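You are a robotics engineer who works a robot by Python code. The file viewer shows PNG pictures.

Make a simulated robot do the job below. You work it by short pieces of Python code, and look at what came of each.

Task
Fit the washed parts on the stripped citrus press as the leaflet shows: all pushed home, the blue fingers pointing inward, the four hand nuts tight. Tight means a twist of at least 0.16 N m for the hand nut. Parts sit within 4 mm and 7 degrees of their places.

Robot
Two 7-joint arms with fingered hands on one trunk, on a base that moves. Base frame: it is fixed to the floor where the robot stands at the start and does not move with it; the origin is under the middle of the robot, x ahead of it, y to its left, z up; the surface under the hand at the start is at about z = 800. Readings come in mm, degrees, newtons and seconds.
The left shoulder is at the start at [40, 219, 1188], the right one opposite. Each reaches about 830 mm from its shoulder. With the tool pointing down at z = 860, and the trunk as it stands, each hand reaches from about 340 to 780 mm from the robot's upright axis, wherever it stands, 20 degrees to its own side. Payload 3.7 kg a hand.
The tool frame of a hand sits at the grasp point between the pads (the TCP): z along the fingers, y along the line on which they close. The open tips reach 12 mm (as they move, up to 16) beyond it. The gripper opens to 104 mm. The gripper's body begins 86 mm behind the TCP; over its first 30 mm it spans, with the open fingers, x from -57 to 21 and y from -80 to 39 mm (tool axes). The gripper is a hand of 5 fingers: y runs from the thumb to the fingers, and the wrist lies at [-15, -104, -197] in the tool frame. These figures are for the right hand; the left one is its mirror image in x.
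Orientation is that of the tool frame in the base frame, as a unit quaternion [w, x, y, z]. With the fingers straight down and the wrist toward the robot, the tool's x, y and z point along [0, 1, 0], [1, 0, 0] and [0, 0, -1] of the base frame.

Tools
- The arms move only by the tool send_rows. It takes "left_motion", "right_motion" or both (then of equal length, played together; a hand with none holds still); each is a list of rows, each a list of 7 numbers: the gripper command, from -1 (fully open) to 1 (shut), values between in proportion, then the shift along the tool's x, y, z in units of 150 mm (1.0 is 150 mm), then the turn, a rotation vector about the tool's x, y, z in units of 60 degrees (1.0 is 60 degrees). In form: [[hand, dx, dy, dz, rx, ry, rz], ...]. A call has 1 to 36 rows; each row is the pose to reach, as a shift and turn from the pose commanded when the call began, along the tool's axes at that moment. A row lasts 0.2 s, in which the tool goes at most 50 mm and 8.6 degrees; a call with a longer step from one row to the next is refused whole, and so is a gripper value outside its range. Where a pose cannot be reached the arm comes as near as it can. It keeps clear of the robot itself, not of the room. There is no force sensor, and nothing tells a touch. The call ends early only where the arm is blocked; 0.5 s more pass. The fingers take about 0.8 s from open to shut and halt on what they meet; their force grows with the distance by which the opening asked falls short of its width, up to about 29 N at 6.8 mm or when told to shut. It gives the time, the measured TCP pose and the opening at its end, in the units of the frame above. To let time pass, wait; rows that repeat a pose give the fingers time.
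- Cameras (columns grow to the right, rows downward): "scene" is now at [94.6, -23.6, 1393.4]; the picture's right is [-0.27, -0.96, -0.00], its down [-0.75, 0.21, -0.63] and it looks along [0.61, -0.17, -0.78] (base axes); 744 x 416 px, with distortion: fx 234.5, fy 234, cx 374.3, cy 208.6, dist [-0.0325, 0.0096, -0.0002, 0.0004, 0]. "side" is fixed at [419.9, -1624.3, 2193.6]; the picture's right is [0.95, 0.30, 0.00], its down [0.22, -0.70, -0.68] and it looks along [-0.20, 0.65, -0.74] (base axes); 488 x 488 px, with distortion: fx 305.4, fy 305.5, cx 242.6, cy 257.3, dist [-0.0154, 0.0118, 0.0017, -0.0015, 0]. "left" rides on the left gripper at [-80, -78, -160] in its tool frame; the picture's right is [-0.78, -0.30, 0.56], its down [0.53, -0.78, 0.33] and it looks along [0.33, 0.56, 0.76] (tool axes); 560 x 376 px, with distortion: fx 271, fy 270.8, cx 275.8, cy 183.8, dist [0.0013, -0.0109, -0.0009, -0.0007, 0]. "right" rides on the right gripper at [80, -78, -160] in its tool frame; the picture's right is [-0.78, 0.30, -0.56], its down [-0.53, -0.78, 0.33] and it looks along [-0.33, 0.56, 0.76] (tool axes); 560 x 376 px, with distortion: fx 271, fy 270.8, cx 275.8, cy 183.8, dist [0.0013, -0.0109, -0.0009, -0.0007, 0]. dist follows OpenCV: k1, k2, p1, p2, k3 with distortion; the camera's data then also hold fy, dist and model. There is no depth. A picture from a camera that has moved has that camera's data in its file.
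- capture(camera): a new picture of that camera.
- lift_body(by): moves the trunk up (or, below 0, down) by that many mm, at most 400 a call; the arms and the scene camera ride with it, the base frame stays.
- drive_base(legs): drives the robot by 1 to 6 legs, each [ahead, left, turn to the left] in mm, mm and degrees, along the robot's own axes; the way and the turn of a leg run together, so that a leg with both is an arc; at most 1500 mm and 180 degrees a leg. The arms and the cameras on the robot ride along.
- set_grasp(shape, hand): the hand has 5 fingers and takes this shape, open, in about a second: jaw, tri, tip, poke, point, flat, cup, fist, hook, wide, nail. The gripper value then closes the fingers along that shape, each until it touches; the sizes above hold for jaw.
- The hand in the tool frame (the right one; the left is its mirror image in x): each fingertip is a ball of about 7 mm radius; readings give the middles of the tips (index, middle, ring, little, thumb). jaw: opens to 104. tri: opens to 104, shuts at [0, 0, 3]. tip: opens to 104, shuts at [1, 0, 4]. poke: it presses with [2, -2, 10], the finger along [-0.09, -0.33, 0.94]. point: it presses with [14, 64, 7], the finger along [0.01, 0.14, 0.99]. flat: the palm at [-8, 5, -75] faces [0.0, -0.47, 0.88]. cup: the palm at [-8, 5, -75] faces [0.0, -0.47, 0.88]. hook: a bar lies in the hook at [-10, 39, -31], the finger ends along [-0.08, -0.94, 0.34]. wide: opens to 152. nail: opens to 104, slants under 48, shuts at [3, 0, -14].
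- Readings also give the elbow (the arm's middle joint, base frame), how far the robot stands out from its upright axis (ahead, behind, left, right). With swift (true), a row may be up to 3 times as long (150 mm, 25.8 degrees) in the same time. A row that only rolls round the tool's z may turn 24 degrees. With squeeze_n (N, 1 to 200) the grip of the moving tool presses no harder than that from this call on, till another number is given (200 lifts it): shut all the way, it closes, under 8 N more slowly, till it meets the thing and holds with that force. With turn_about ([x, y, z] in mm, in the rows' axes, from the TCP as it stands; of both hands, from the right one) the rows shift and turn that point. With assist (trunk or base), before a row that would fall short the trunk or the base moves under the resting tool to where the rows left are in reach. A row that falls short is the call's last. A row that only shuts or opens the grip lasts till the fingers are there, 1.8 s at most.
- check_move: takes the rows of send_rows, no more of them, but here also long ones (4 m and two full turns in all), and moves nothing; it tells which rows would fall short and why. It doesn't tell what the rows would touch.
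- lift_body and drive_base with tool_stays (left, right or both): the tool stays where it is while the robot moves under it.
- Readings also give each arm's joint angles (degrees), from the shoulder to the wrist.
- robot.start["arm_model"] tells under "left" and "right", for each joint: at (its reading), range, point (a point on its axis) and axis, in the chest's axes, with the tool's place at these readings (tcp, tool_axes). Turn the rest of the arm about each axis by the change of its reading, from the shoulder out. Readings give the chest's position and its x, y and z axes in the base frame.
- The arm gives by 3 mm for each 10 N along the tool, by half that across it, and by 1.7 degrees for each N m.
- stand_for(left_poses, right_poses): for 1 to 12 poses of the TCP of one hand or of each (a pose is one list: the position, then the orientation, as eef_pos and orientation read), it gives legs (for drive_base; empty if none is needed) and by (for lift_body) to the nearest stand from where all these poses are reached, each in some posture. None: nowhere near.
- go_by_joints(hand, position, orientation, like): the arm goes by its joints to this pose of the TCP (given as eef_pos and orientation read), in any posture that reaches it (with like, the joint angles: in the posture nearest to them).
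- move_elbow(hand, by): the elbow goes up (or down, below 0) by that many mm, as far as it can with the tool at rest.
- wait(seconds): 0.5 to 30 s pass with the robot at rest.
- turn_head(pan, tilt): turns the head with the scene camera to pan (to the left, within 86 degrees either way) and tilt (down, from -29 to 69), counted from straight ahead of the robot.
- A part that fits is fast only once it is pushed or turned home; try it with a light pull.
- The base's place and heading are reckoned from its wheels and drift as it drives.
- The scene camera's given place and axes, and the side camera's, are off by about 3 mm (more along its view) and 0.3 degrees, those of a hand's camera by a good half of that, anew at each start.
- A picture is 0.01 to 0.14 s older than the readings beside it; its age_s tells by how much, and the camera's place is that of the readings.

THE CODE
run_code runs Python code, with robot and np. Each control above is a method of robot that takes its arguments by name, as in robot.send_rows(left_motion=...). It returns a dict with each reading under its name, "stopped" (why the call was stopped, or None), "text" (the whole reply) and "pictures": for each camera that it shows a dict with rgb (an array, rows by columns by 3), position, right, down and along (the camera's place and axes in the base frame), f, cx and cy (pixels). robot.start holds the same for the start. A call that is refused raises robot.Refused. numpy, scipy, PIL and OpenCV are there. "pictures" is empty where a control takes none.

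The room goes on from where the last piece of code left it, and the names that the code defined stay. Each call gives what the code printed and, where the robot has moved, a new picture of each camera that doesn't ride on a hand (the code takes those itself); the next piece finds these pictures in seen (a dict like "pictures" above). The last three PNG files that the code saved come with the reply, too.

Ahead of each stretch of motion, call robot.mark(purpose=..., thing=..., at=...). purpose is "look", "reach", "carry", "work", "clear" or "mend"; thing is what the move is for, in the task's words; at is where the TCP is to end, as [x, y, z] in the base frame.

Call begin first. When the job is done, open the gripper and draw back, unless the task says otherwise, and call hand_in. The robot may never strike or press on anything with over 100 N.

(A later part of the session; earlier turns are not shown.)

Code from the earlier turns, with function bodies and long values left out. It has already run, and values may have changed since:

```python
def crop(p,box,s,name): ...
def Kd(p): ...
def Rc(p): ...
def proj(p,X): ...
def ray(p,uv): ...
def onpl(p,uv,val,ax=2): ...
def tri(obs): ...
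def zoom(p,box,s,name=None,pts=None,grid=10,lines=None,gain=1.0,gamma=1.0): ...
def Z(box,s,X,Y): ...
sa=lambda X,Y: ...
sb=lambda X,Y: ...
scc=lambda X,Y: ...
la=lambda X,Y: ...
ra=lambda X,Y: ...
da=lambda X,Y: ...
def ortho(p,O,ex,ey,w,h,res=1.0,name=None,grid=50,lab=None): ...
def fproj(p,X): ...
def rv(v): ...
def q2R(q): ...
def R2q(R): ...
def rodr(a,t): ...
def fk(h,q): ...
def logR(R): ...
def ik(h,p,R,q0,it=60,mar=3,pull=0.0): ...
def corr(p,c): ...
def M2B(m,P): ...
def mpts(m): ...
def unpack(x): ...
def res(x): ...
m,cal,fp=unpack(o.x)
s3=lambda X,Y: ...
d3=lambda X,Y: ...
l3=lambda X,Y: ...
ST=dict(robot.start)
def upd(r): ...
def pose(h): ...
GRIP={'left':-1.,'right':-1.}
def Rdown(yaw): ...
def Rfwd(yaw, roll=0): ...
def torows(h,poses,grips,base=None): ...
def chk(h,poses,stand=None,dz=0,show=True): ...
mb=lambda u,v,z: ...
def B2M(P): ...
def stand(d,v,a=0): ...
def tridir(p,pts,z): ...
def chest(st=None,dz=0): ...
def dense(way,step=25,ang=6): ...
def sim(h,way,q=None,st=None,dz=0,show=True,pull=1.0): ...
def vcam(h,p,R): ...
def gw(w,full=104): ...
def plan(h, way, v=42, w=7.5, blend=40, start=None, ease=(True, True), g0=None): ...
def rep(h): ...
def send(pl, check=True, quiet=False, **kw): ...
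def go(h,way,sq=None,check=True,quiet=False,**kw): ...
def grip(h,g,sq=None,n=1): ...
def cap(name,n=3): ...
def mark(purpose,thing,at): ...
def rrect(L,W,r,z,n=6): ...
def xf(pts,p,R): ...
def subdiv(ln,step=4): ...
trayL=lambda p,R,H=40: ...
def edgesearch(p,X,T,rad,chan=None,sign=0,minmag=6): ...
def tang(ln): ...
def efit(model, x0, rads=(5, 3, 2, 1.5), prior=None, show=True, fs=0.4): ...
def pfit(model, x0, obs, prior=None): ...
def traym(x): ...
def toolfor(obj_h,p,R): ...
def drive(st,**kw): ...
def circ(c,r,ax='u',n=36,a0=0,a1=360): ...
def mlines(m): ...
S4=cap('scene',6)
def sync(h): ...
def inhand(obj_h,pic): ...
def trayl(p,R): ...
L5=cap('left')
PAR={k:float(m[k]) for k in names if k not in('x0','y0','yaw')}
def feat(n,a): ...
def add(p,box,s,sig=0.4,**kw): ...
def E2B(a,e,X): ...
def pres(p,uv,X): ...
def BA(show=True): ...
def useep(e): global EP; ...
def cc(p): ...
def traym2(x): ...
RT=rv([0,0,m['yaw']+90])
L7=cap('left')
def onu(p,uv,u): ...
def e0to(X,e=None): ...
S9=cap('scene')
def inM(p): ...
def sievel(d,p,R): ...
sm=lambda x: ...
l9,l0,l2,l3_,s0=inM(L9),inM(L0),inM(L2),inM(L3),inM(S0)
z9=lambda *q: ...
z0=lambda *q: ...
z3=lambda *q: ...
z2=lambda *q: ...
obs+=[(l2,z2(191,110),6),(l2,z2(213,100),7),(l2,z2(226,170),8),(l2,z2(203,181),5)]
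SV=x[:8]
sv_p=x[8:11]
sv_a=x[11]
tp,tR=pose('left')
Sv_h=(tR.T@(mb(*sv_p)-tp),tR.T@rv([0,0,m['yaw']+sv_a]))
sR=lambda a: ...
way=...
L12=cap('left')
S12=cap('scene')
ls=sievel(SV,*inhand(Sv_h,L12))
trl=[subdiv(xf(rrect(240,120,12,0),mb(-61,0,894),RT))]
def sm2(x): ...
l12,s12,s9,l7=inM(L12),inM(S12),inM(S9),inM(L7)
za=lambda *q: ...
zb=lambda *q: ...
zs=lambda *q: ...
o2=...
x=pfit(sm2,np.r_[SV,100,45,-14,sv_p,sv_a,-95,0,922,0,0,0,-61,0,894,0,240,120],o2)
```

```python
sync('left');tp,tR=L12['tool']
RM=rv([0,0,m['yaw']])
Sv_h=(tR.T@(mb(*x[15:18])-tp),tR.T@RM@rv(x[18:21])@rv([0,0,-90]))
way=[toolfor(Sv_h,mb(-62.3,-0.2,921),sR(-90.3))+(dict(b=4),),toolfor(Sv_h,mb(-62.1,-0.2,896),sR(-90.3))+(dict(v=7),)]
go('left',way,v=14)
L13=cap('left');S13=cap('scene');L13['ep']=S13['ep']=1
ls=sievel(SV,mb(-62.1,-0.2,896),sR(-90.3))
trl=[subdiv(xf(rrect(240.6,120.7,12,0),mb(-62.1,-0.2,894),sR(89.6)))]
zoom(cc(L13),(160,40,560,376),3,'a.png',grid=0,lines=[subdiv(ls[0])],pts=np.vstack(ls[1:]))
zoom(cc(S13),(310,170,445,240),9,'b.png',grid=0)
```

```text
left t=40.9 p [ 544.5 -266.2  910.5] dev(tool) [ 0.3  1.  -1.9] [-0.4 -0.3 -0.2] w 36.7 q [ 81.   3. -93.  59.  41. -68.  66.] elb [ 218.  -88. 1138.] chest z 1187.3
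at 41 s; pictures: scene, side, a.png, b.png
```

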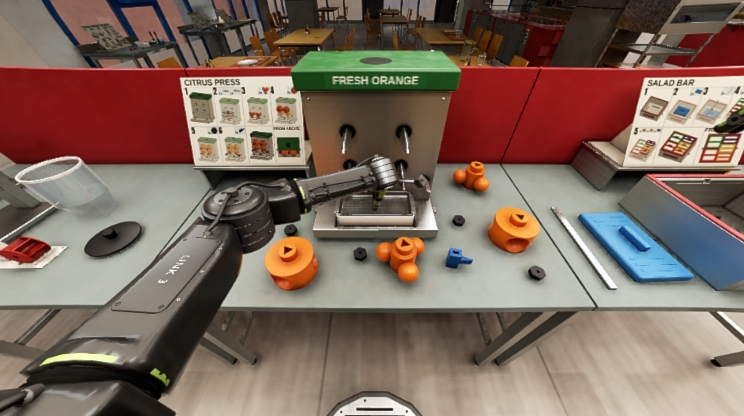

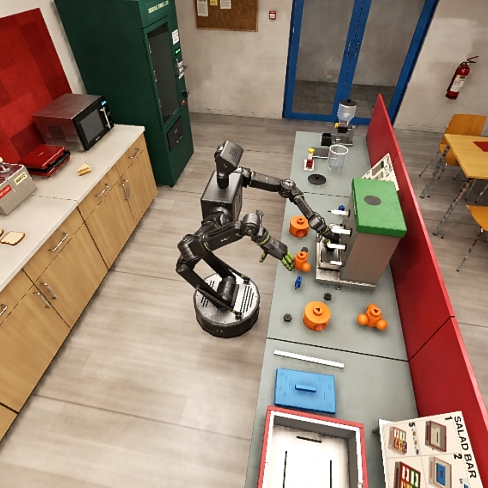

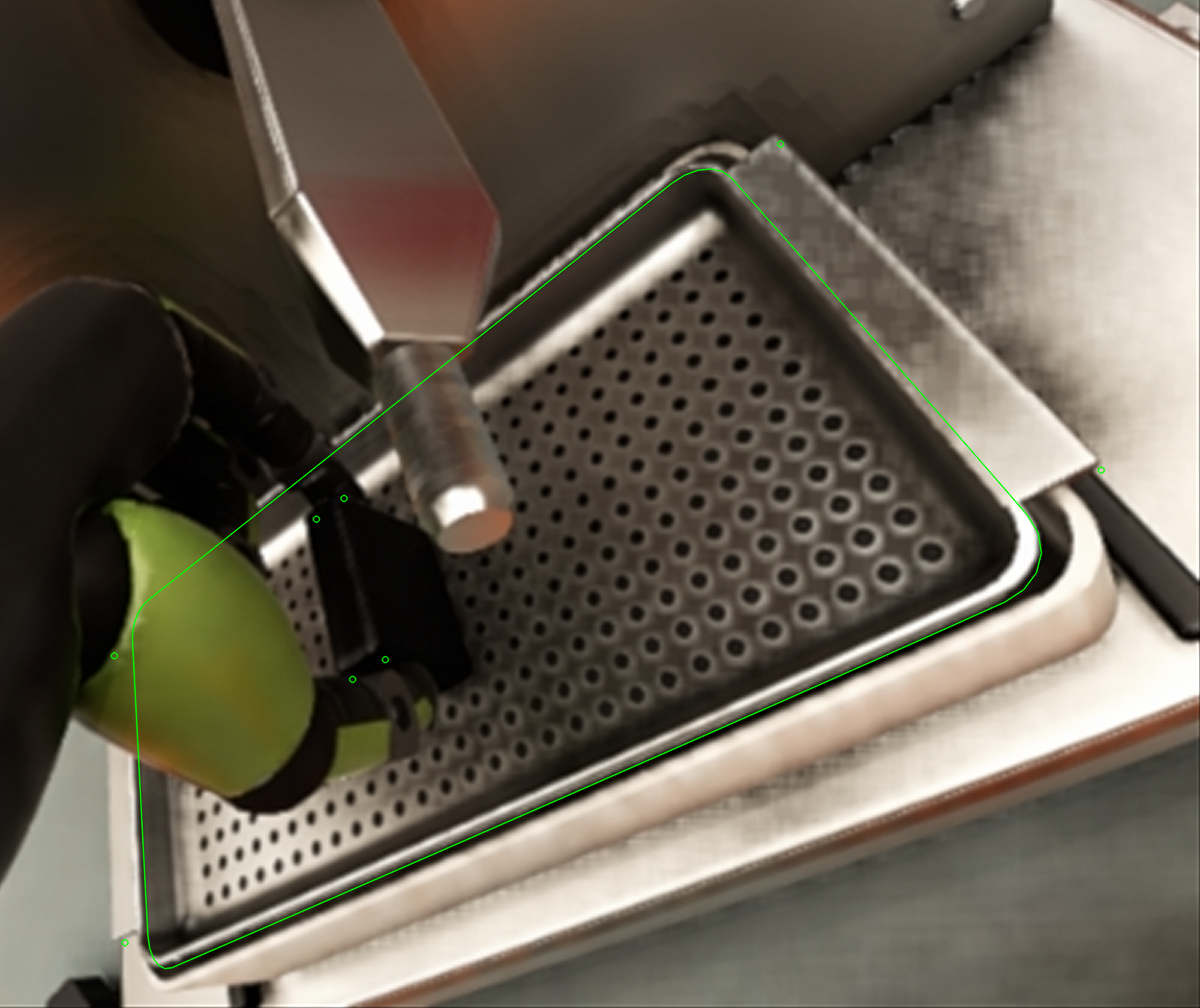

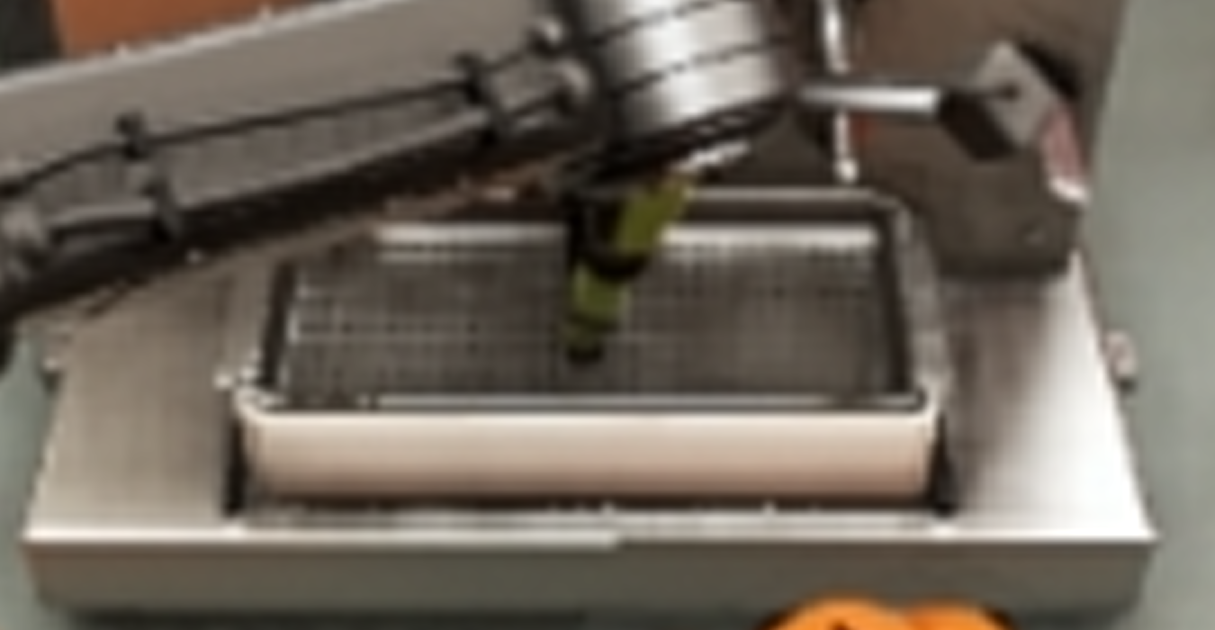

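```python
tp,tR=pose('left');t_=B2M(tp)
Rg=Rdown(m['yaw']+PAR['rot1a']);pg=mb(PAR['rot1u'],PAR['rot1v'],892)
RF=Rfwd(m['yaw'])
way=[(mb(*(t_+[0,0,26])),tR,dict(b=10,v=15)),(mb(-150,-15,945),tR,dict(b=40)),(pg+[0,0,55],Rg)]
rest=[(pg,Rg),(pg+[-10,10,75],Rg),(mb(-250,40,1000),Rdown(m['yaw'])@rv([-60,0,0])),(mb(-230,78,1000),RF),(mb(-92,78,1000),RF)]
sim('left',[w[:2] for w in way]+rest)
chk('left',[w[:2] for w in way]+rest)
mark('clear','sieve',way[1][0])
send({'left':([(tp,tR)]*2,[gw(46),gw(58)])},quiet=True,squeeze_n=200)
L14=cap('left')
mark('reach','ball rotor 1',pg)
go('left',way)
upd(robot.set_grasp(shape='tri',hand='left'));GRIP['left']=-1
print(ST['left_fingertips'],ST['left_width'])
L15=cap('left');S15=cap('scene');L14['ep']=L15['ep']=S15['ep']=1
zoom(L15,(100,0,560,376),3,'a.png',grid=20)
zoom(cc(L14),(160,40,560,376),2,'b.png',grid=0,lines=[subdiv(ls[0])],pts=np.vstack(ls[1:]))
```

```text
[ 544. -266.  936.] [ 83.   3. -91.  59.  43. -70.  64.] elb [ 219.  -86. 1149.] err 0.0 maxstep 2
   [ 458. -291.  945.] [ 83.   9. -92.  84.  40. -85.  78.] elb [ 215.  -54. 1151.] err 0.0 maxstep 7
   [ 388. -364.  947.] [ 81.   1. -88.  89.  44. -97.  97.] elb [ 219.  -98. 1140.] err 0.0 maxstep 4
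   [ 388. -364.  892.] [ 77.   1. -93.  86.  40. -92. 100.] elb [ 214. -100. 1114.] err 0.0 maxstep 2
   [ 378. -354.  967.] [ 84.   3. -88.  93.  48. -99.  99.] elb [ 220.  -86. 1157.] err 0.0 maxstep 2
   [ 352. -248. 1000.] [  74.   22. -115.  125.  -33. -111.  104.] elb [ 178.   16. 1096.] err 0.0 maxstep 17
   [ 368. -208. 1000.] [  61.   27. -116.  104.  -72. -108.  110.] elb [ 139.   37. 1039.] err 0.0 maxstep 7
   [ 505. -192. 1000.] [  60.   21. -101.   77.  -69.  -88.  126.] elb [ 153.    8. 1034.] err 0.0 maxstep 6
every row is in reach
left t=44.5 p [ 388.1 -364.1  947.4] dev(tool) [-0.   0.4 -0.4] [-0.3 -0.2 -0.1] w 58.3 q [ 82.   1. -88.  90.  45. -97.  98.] elb [ 217.  -98. 1138.] chest z 1185.3
[[-8.7, 57.9, 2.9], [9.6, 54.6, 4.3], [24.4, -7.5, -54.1], [37.5, -8.7, -61.9], [-0.2, -59.1, 1.8]] 93.4
at 46 s; pictures: scene, side, a.png, b.png
```

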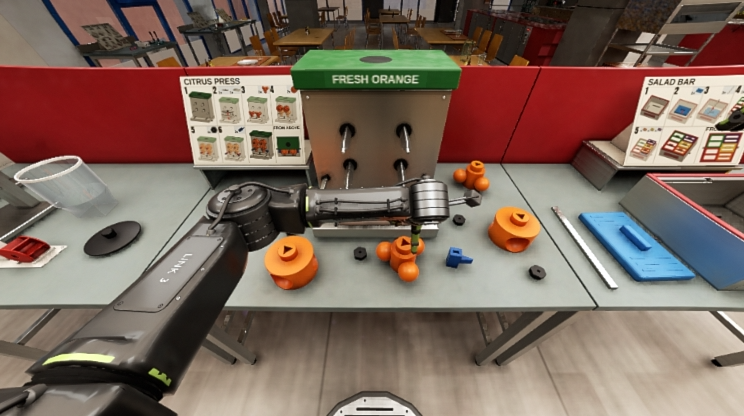

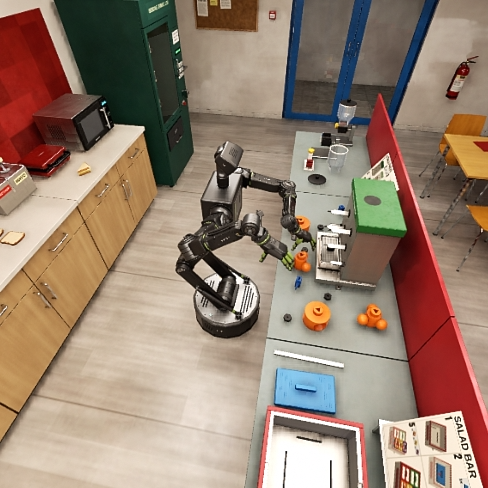

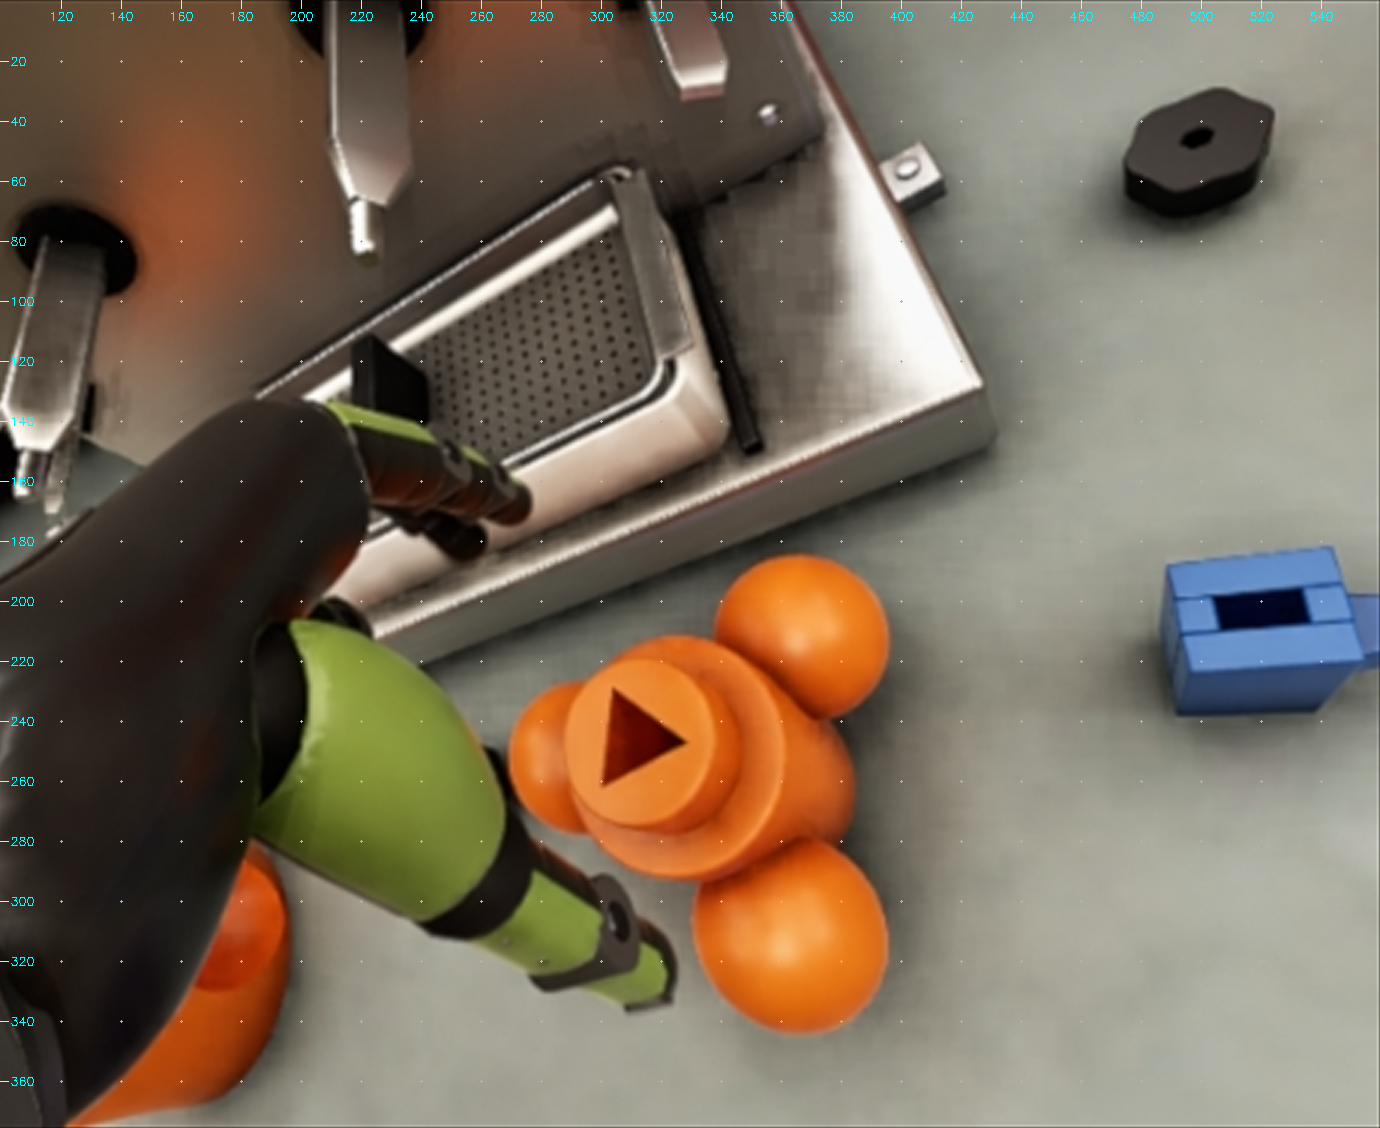

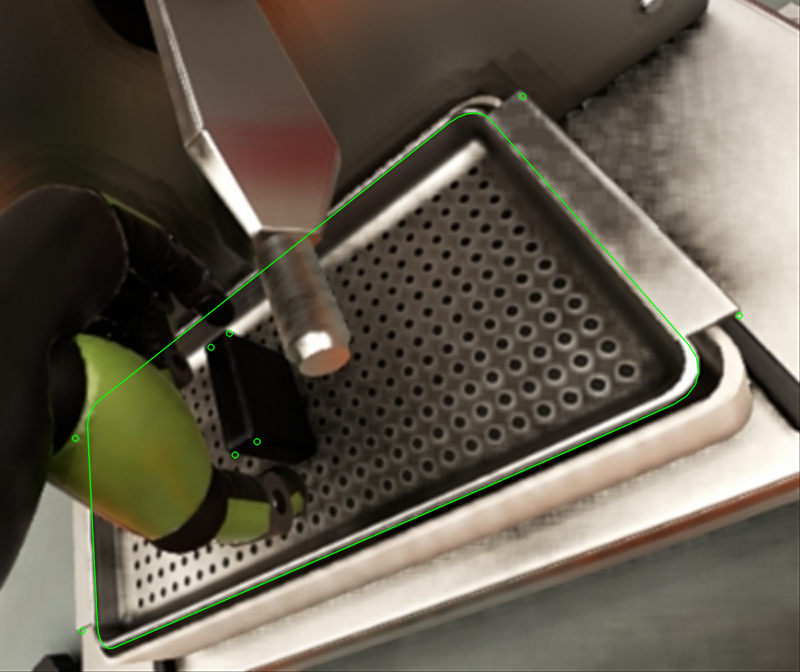

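```python
PAR.update(rho=13.5,hw=1.5,Ls=85.,Le=103.,sc=0.45,dl=0.)
_feat0=feat
def shaftpt(a,w,k,sd,u,sc=1):
    s=1 if w[1]=='L' else -1;z=a['zu'] if w[0]=='U' else a['zl'];t=np.radians(90+120*k+a['dl'])
    return [u,s*a['s']+sc*(a['rho']*np.cos(t)-sd*a['hw']*np.sin(t)),z+sc*(a['rho']*np.sin(t)+sd*a['hw']*np.cos(t))]
def feat(n,a):
    # e.g. LRe0p: edge of ridge k, side p/m ; LRs0p: start of taper; LRf0p: end of taper
    if len(n)==5 and n[2] in 'esf' and n[3].isdigit():
        k=int(n[3]);sd=1 if n[4]=='p' else -1
        if n[2]=='e': return [shaftpt(a,n,k,sd,0),shaftpt(a,n,k,sd,-a['Ls']-5)]
        if n[2]=='s': return [shaftpt(a,n,k,sd,-a['Ls'])]
        return [shaftpt(a,n,k,sd,-a['Le'],a['sc'])]
    return _feat0(n,a)
L7['ep']=1
# ridge 0 is up; side p is toward -v (right); ridge 1 is lower right, its side m is the upper one
add(L12,(215,0),7,LRtip=(725,1143),LRrim=[(86,240),(108,370),(190,450),(280,476),(555,200),(535,95),(480,25)],LRe0p=[(250,142),(350,405)],LRe0m=[(208,180),(300,430)],LRs0p=(443,648),LRs0m=(405,705),LRf0p=(583,868),LRf0m=(562,893),LRe1m=[(470,190),(600,412)],LRs1m=(760,692),LRf1m=(712,880),sig=0.7)
add(L12,(100,0),3,scrR=(1072,129),sig=0.7);add(L12,(180,270),8,nutA=(153,705),baseFL=(333,773),sig=0.7)
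add(L13,(160,40),3,LRtip=(476,529),LRs0p=(301,190),LRs0m=(270,216),LRf0p=(386,335),LRf0m=(367,349),LRs1m=(500,222),LRf1m=(476,339),sig=1.0)
add(L15,(100,0),3,LRtip=(368,256),LLtip=(22,493),scrR=(768,115),nutC=(1196,138),fin2=(1261,609),rot1_0=(613,685),rot1_1=(602,787),rot1_2=(688,741),baseFR=(985,384),LLrim=[(60,202),(20,240),(137,260),(115,293)],LRrim=[(303,32),(420,35)],sig=0.7)
add(L7,(140,0),3,LRtip=(118,55),scrR=(679,89),rot1_0=(893,814),rot1_1=(1036,1127),baseFR=(1235,143),LRrim=[(50,60),(160,130),(218,85),(226,20)],sig=0.9)
BA();useep(1)
```

```text
s=77.73(0.2) zl=999.84(1.0) zu=1113.46(1.1) Lt=119.22(0.6) ct=3.74(0.8) bu=133.45(0.9) bw=197.43(0.7) bz=848.31(1.3) ru=124.91(1.3) rw=125.03(1.0) rz=853.90(2.5) sw=171.77(0.4) sz=875.24(1.3) pw=161.38(1.0) pz=951.93(2.1) pl=69.77(1.5) cr=22.14(0.2) sz2=1199.82(1.1) nz=822.21(1.2) rtz=899.91(1.2) tr=16.61(0.2) fz=859.07(1.9) nutAu=-106.02(0.9) nutAv=283.25(0.8) nutBu=-201.79(0.8) nutBv=45.82(0.5) nutCu=-61.15(1.0) nutCv=-288.61(0.7) nutDu=-267.19(1.8) nutDv=-461.82(2.2) rot1u=-226.49(0.8) rot1v=-79.67(0.3) rot2u=156.87(1.7) rot2v=-397.05(1.5) drum2u=-125.07(1.3) drum2v=-440.08(1.4) fin1u=34.03(1.5) fin1v=476.73(0.9) fin2u=-226.90(1.0) fin2v=-227.97(0.7) drum1u=-249.44(1.0) drum1v=234.07(0.7) rot1a=12.35(0.5) drum1a=43.29(2.2) drum2a=50.50(30.0) rot2a=35.00(30.0) x0=600.20(1.0) y0=-257.55(0.9) a0=6.98(0.1) x1=603.98(0.9) y1=-259.85(0.8) a1=6.59(0.1) scene0=-1.22(1.2) scene1=0.12(1.3) scene2=-4.33(1.3) scene3=0.00(0.1) scene4=-0.08(0.1) scene5=-0.20(0.1) side0=0.24(1.9) side1=-0.11(1.9) side2=1.61(3.7) side3=0.01(0.1) side4=0.03(0.1) side5=-0.11(0.2) left0=-0.37(0.9) left1=-0.50(0.7) left2=-1.33(0.9) left3=0.01(0.1) left4=-0.01(0.1) left5=-0.13(0.1) right0=0.23(0.9) right1=1.90(1.3) right2=1.78(1.3) right3=-0.04(0.1) right4=-0.02(0.1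) right5=-0.02(0.1) rho=13.20(0.2) hw=2.09(0.1) Ls=87.40(0.7) Le=101.08(0.7) sc=0.42(0.0) dl=1.24(0.7)
rms 0.5361714512699679
at 46 s; pictures: none, as the robot has not moved
```

```python
def sphere_out(p,c,r,n=40):
    d=c-p['position'];L_=np.linalg.norm(d);d=d/L_;a=np.cross(d,[0.3,0.1,1]);a/=np.linalg.norm(a);b=np.cross(d,a)
    t=np.linspace(0,2*np.pi,n+1);return c-d*r*r/L_+r*np.sqrt(1-r*r/L_**2)*(np.outer(np.cos(t),a)+np.outer(np.sin(t),b))
# part frame: origin at the hub's face, z into the part (like the tool), y to a corner of the bore
def tripts(tr): return np.array([[tr*np.cos(t),tr*np.sin(t),0] for t in np.radians([90,210,330])])
def rotorl(d,p,R,pic):
    rh,hh,rb,br,bR,bz=d
    T=tripts(16.6)
    out=[xf(circ([0,0,0],rh,'z',48),p,R),xf(circ([0,0,hh],rh,'z',48),p,R),xf(circ([0,0,hh],rb,'z',48),p,R)]
    out+=[sphere_out(pic,xf([[bR*np.cos(t),bR*np.sin(t),bz]],p,R)[0],br) for t in np.radians([270,30,150])]
    out+=[xf([t],p,R) for t in T]
    return out
l15,l5,s4=inM(L15),inM(L5),inM(S4)
def rm(x):
    p=x[6:9];R=Rdown(x[9]);return rotorl(x[:6],p,R,l15)+rotorl(x[:6],p,R,l5)+rotorl(x[:6],p,R,s4)
z4=lambda *q:Z((295,85),6,*q)
o=[(l15,z9(*q),0) for q in[(565,745),(590,680),(640,659),(716,740),(650,826),(590,805)]]+[(l15,z9(*q),1) for q in[(740,765),(700,826)]]
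o+=[(l15,z9(*q),2) for q in[(680,635),(750,668),(786,760),(750,848),(690,879),(610,850)]]
o+=[(l15,z9(*q),3) for q in[(692,925),(720,1000),(800,1035),(888,945),(860,868)]]
o+=[(l15,z9(*q),5) for q in[(718,620),(800,554),(889,640),(850,706)]]+[(l15,z9(*q),4) for q in[(509,760),(545,692),(550,826)]]
o+=[(l15,z9(613,685),6),(l15,z9(688,741),7),(l15,z9(602,787),8)]
o+=[(l5,z9(*q),9) for q in[(896,720),(960,600),(1090,567),(1250,630),(1300,735),(1110,896),(960,838)]]+[(l5,z9(*q),10) for q in[(1160,940),(1323,800)]]+[(l5,z9(*q),11) for q in[(876,790),(960,958),(1180,1040),(1350,995)]]
o+=[(l5,z9(*q),13) for q in[(750,925),(800,825),(800,1048),(930,1107)]]+[(l5,z9(*q),14) for q in[(1040,510),(1185,458),(1358,595)]]
o+=[(l5,z9(962,658),15),(l5,z9(1199,657),16),(l5,z9(1059,834),17)]
o+=[(s4,z4(*q),21) for q in[(622,1120),(685,1181),(747,1120)]]+[(s4,z4(*q),22) for q in[(490,998),(545,939),(545,1055)]]+[(s4,z4(*q),23) for q in[(781,965),(725,910)]]
x=pfit(rm,[22,20,33,25,50,62,PAR['rot1u'],PAR['rot1v'],900,12.3],o);print(x)
ROT=x[:6];r1=x[6:]
zoom(l15,(250,170,420,360),5,'a.png',grid=0,lines=[l for l in rm(x)[:6]],pts=np.vstack(rm(x)[6:9]))
```

```text
res [ 0.8  0.3  0.8 -0.7 -0.4  1.1  0.9 -0.1 -0.3  0.6  0.  -0.8 -0.8  1.2 -0.4 -1.4 -0.   0.4 -0.1  1.2  0.   0.2  1.1  0.3  0.2  0.5  0.2  0.7  0.4  0.4  0.2
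  0.5  0.8 -1.8  0.4  1.4 -0.4 -0.9  2.9 -0.3 -1.  -0.1 -1.   0.1  0.6  0.   0.7 -0.1 -0.5 -0.9  0.2 -0.3  0.   0.4  0.2  0.6  0.5  0.3 -0.1  0.2 -0.   0.1
 -0.1  0.1 -0.3 -0. ]
[  23.6   22.2   35.7   28.1   52.    60.2 -226.4  -79.5  899.2   12.3]
at 46 s; pictures: a.png
```

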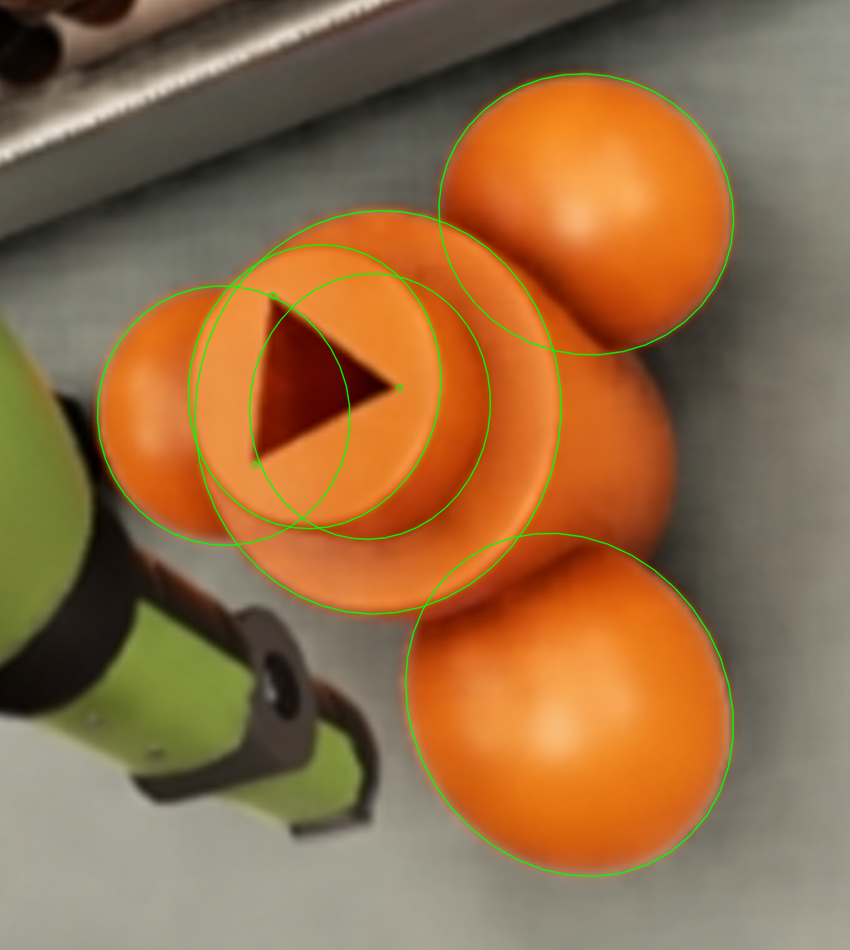

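```python
sync('left')
Rg=Rdown(m['yaw']+r1[3]);pg=mb(r1[0],r1[1],r1[2]-10)-Rg@[0.3,-0.6,0]
go('left',[(pg+[0,0,22],Rg,dict(g=gw(72),b=8)),(pg,Rg,dict(v=14))],v=25)
grip('left',1,sq=200)
L16=cap('left');L16['ep']=1
tp,tR=pose('left');Ro_h=(tR.T@(mb(*r1[:3])-tp),tR.T@Rdown(m['yaw']+r1[3]));print(Ro_h[0])
l=cc(L16);ls=rotorl(ROT,*inhand(Ro_h,L16),l)
zoom(l,(190,130,440,376),4,'a.png',grid=0,lines=ls[:6],pts=np.vstack(ls[6:9]))
RF=Rfwd(m['yaw'])
way=[(pg+[-8,5,70],Rg,dict(b=40,v=30)),(mb(-255,35,1000),Rdown(m['yaw'])@rv([-55,0,0]),dict(b=80)),toolfor(Ro_h,mb(-240,77.7,1000),RF)]
sim('left',[w[:2] for w in way]);P_,G_=plan('left',way,v=38,w=7);print(len(P_));chk('left',P_)
```

```text
left t=47.2 p [ 388.1 -365.   889.7] dev(tool) [ 0.2 -0.7 -0.5] [-0.2 -0.1 -0.2] w 69.4 q [ 76.   1. -92.  87.  39. -93.  99.] elb [ 212. -100. 1107.] chest z 1185.4
left t=48.5 p [ 387.8 -365.3  889.7] dev(tool) [-0.  -1.1 -0.5] [-0.2 -0.  -0.1] w 53.2 q [ 76.   1. -92.  87.  39. -93.  99.] elb [ 212. -100. 1107.] chest z 1185.4
  tips [[-8.2, 33.4, 4.7], [9.1, 36.9, 4.6], [24.4, -7.5, -54.1], [35.8, -8.3, -61.4], [-0.1, -33.3, 3.3]]
[ 0.3  0.5 -9.5]
   [ 381. -360.  959.] [ 83.   2. -87.  91.  46. -99.  98.] elb [ 219.  -92. 1146.] err 0.0 maxstep 2
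   [ 347. -254. 1000.] [  76.   21. -113.  127.  -25. -112.  104.] elb [ 182.   12. 1105.] err 0.0 maxstep 16
   [ 366. -209.  999.] [  62.   27. -117.  105.  -71. -109.  111.] elb [ 142.   35. 1041.] err 0.0 maxstep 9
17
every row is in reach
at 48 s; pictures: scene, side, a.png
```

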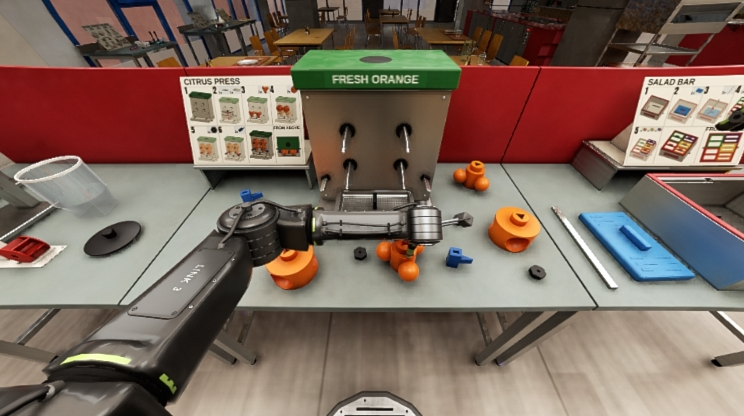

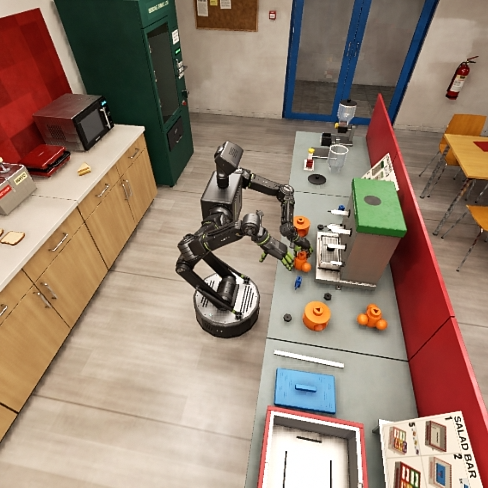

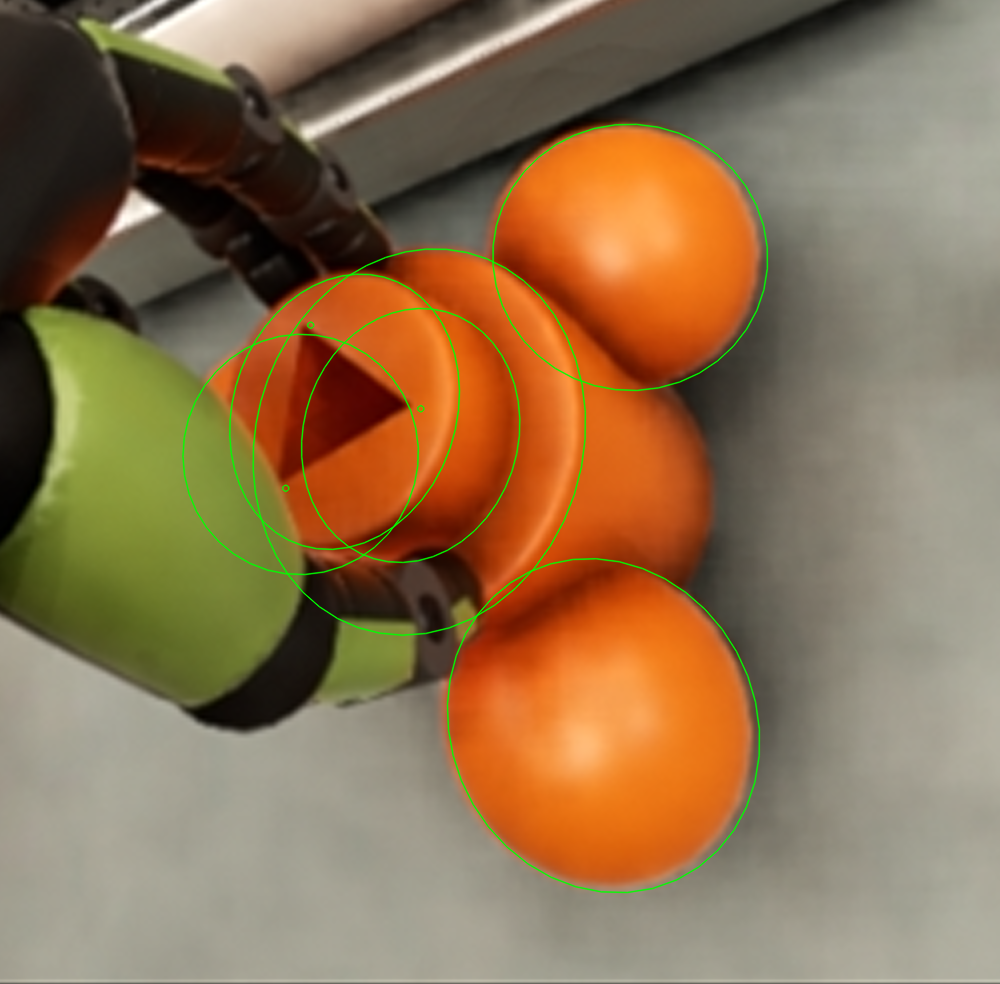

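```python
mark('carry','ball rotor 1',mb(-92,77.7,1000))
go('left',[(pg+[-8,5,60],Rg,dict(b=30,v=25)),(mb(-250,-30,975),Rdown(m['yaw']+6)@rv([-25,0,0]))],v=35,w=7)
L17=cap('left');L17['ep']=1
l=cc(L17);ls=rotorl(ROT,*inhand(Ro_h,L17),l);print(ST['left_fingertips'])
zoom(l,(190,130,440,376),4,'a.png',grid=0,lines=ls[:6],pts=np.vstack(ls[6:9]))
```

```text
left t=50.6 p [ 357.2 -319.6  973.6] dev(tool) [-0.8 -2.5  0.4] [ 0.1  0.  -0.2] w 0.1 q [  85.    9. -101.  115.   23. -106.  109.] elb [ 213.  -53. 1155.] chest z 1183.3
[[-9.3, 3.7, 5.3], [9.0, 6.3, 3.5], [24.4, -7.5, -54.1], [35.8, -8.3, -61.4], [0.2, -7.1, 3.5]]
at 51 s; pictures: scene, side, a.png
```

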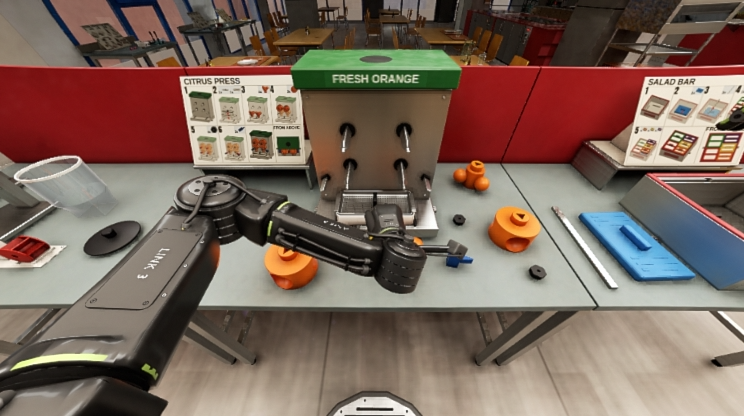

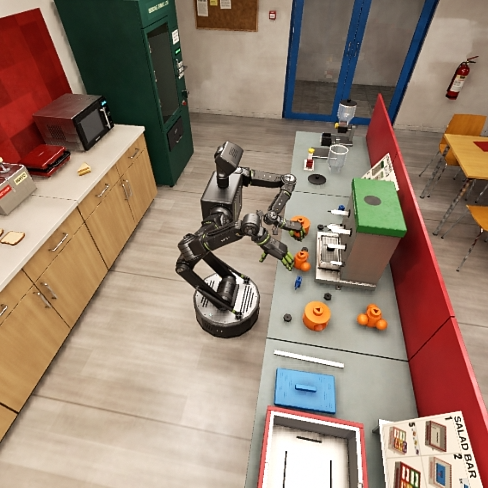

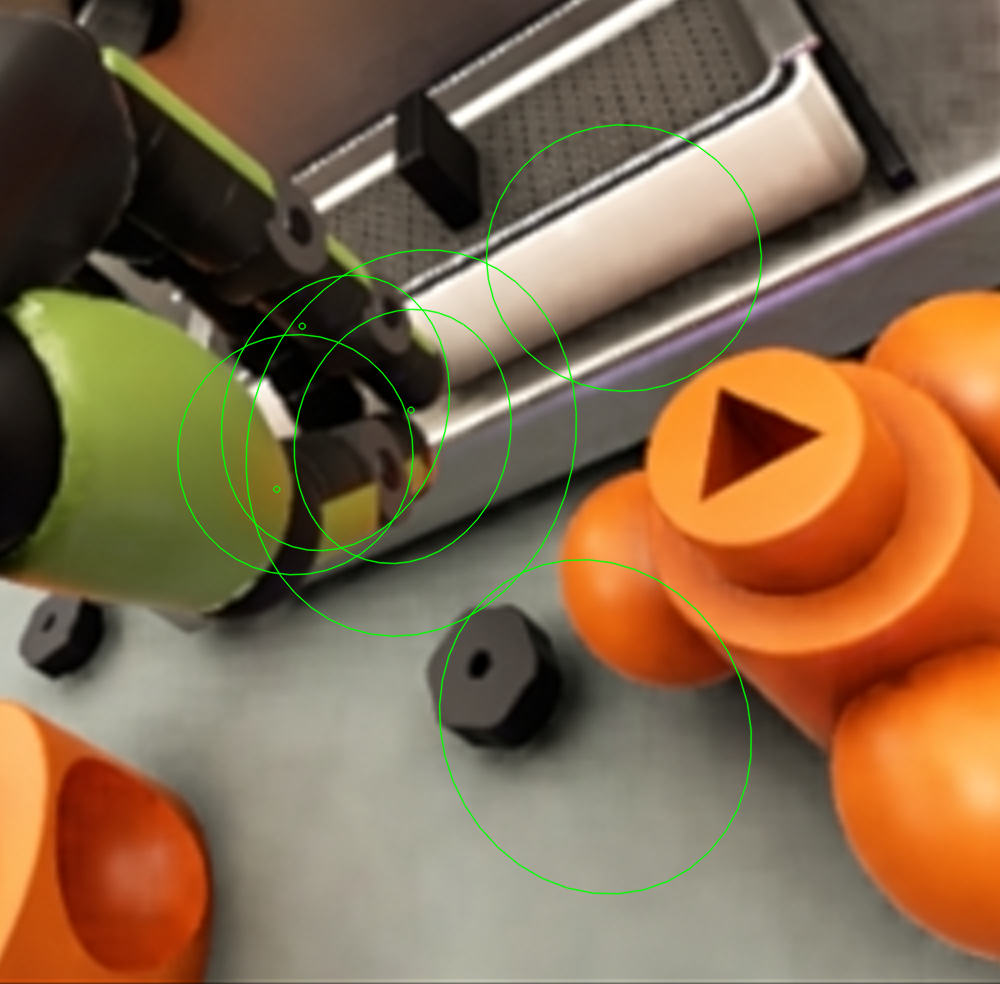

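```python
l17=inM(L17);z7=lambda *q:Z((190,130),4,*q)
print(tridir(l17,[z7(720,386),z7(700,504),z7(826,433)],899.2))
c_,a_,_=tridir(l17,[z7(720,386),z7(700,504),z7(826,433)],899.2)
sync('left')
pg=mb(r1[0],r1[1]+0.5,r1[2]-5.8)-Rg@[0.3,-0.6,0]
mark('mend','ball rotor 1',pg)
go('left',[(pg+[0,0,35],Rg,dict(g=gw(68),b=18)),(pg,Rg,dict(v=15))],v=35)
print(ST['left_fingertips'])
grip('left',1,sq=200)
L18=cap('left');L18['ep']=1
tp,tR=pose('left');Ro_h=(tR.T@(mb(*r1[:3])-tp),tR.T@Rdown(m['yaw']+r1[3]));print(Ro_h[0])
l=cc(L18);ls=rotorl(ROT,*inhand(Ro_h,L18),l)
zoom(l,(190,130,440,376),4,'a.png',grid=0,lines=ls[:6],pts=np.vstack(ls[6:9]),gamma=0.7)
```

```text
(array([-226.5,  -74.2,  899.2]), array([   7.9,  129. , -110.7]), array([16.7, 16.9, 16.5]))
left t=52.4 p [ 389.1 -363.9  894.1] dev(tool) [ 0.4  0.5 -0.7] [-0.2 -0.  -0. ] w 68.3 q [ 76.   1. -92.  87.  39. -93.  99.] elb [ 211.  -96. 1112.] chest z 1188.6
[[-9.3, 40.7, 3.4], [8.5, 41.8, 3.7], [24.4, -7.5, -54.1], [35.8, -8.3, -61.4], [-0.2, -42.3, 3.4]]
left t=53.9 p [ 389.6 -363.6  894.5] dev(tool) [ 0.5  1.  -1.1] [-0.3 -0.1 -0. ] w 40.3 q [ 76.   1. -92.  87.  39. -93.  99.] elb [ 211.  -96. 1112.] chest z 1188.6
  tips [[-9.5, 23.3, 3.3], [9.9, 26.3, 3.7], [24.4, -7.5, -54.1], [35.8, -8.3, -61.4], [-0.1, -33.0, 2.6]]
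[-0.7 -1.7 -4.7]
at 54 s; pictures: scene, side, a.png
```

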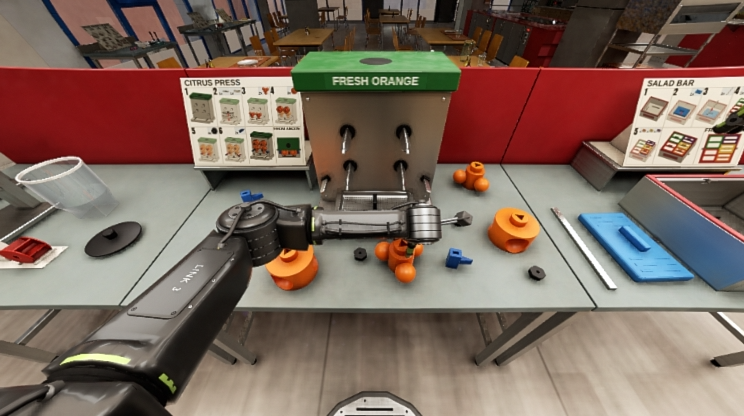

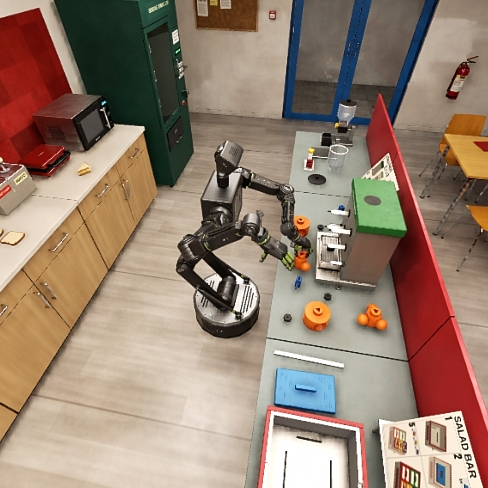

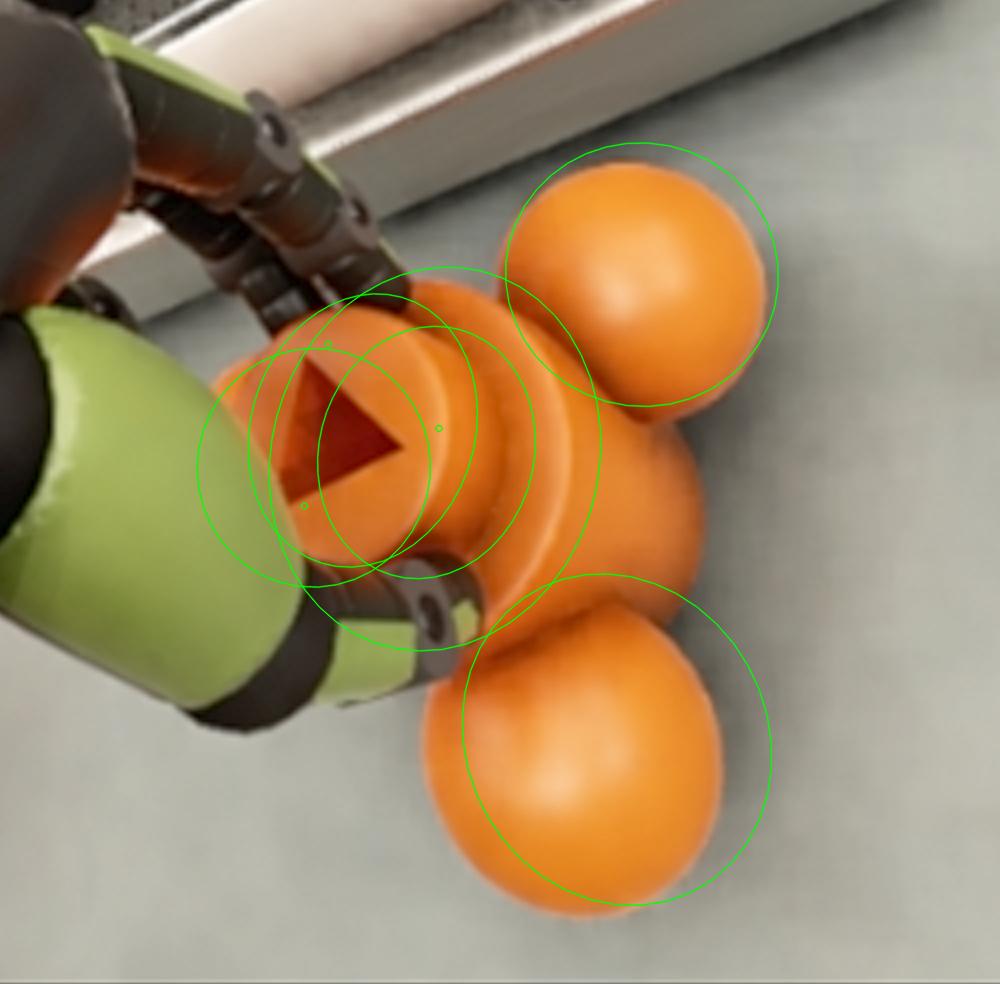

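```python
mark('carry','ball rotor 1',mb(-92,77.7,1000))
go('left',[(pg+[-8,5,60],Rg,dict(b=30,v=25)),(mb(-250,-30,975),Rdown(m['yaw']+6)@rv([-25,0,0]))],v=35,w=7)
L19=cap('left');L19['ep']=1
l=cc(L19);ls=rotorl(ROT,*inhand(Ro_h,L19),l);print(ST['left_fingertips'])
zoom(l,(190,130,440,376),4,'a.png',grid=0,lines=ls[:6],pts=np.vstack(ls[6:9]),gamma=0.7)
```

```text
left t=55.9 p [ 359.9 -318.7  975.2] dev(tool) [-0.6  0.7  0.1] [ 0.1 -0.1  0.2] w 33.9 q [  85.    9. -100.  115.   23. -106.  108.] elb [ 216.  -52. 1155.] chest z 1185.2
[[-8.6, 20.7, 4.4], [9.9, 25.4, 3.7], [25.4, -4.0, -66.7], [37.0, -6.2, -70.6], [0.0, -29.1, 3.5]]
at 56 s; pictures: scene, side, a.png
```

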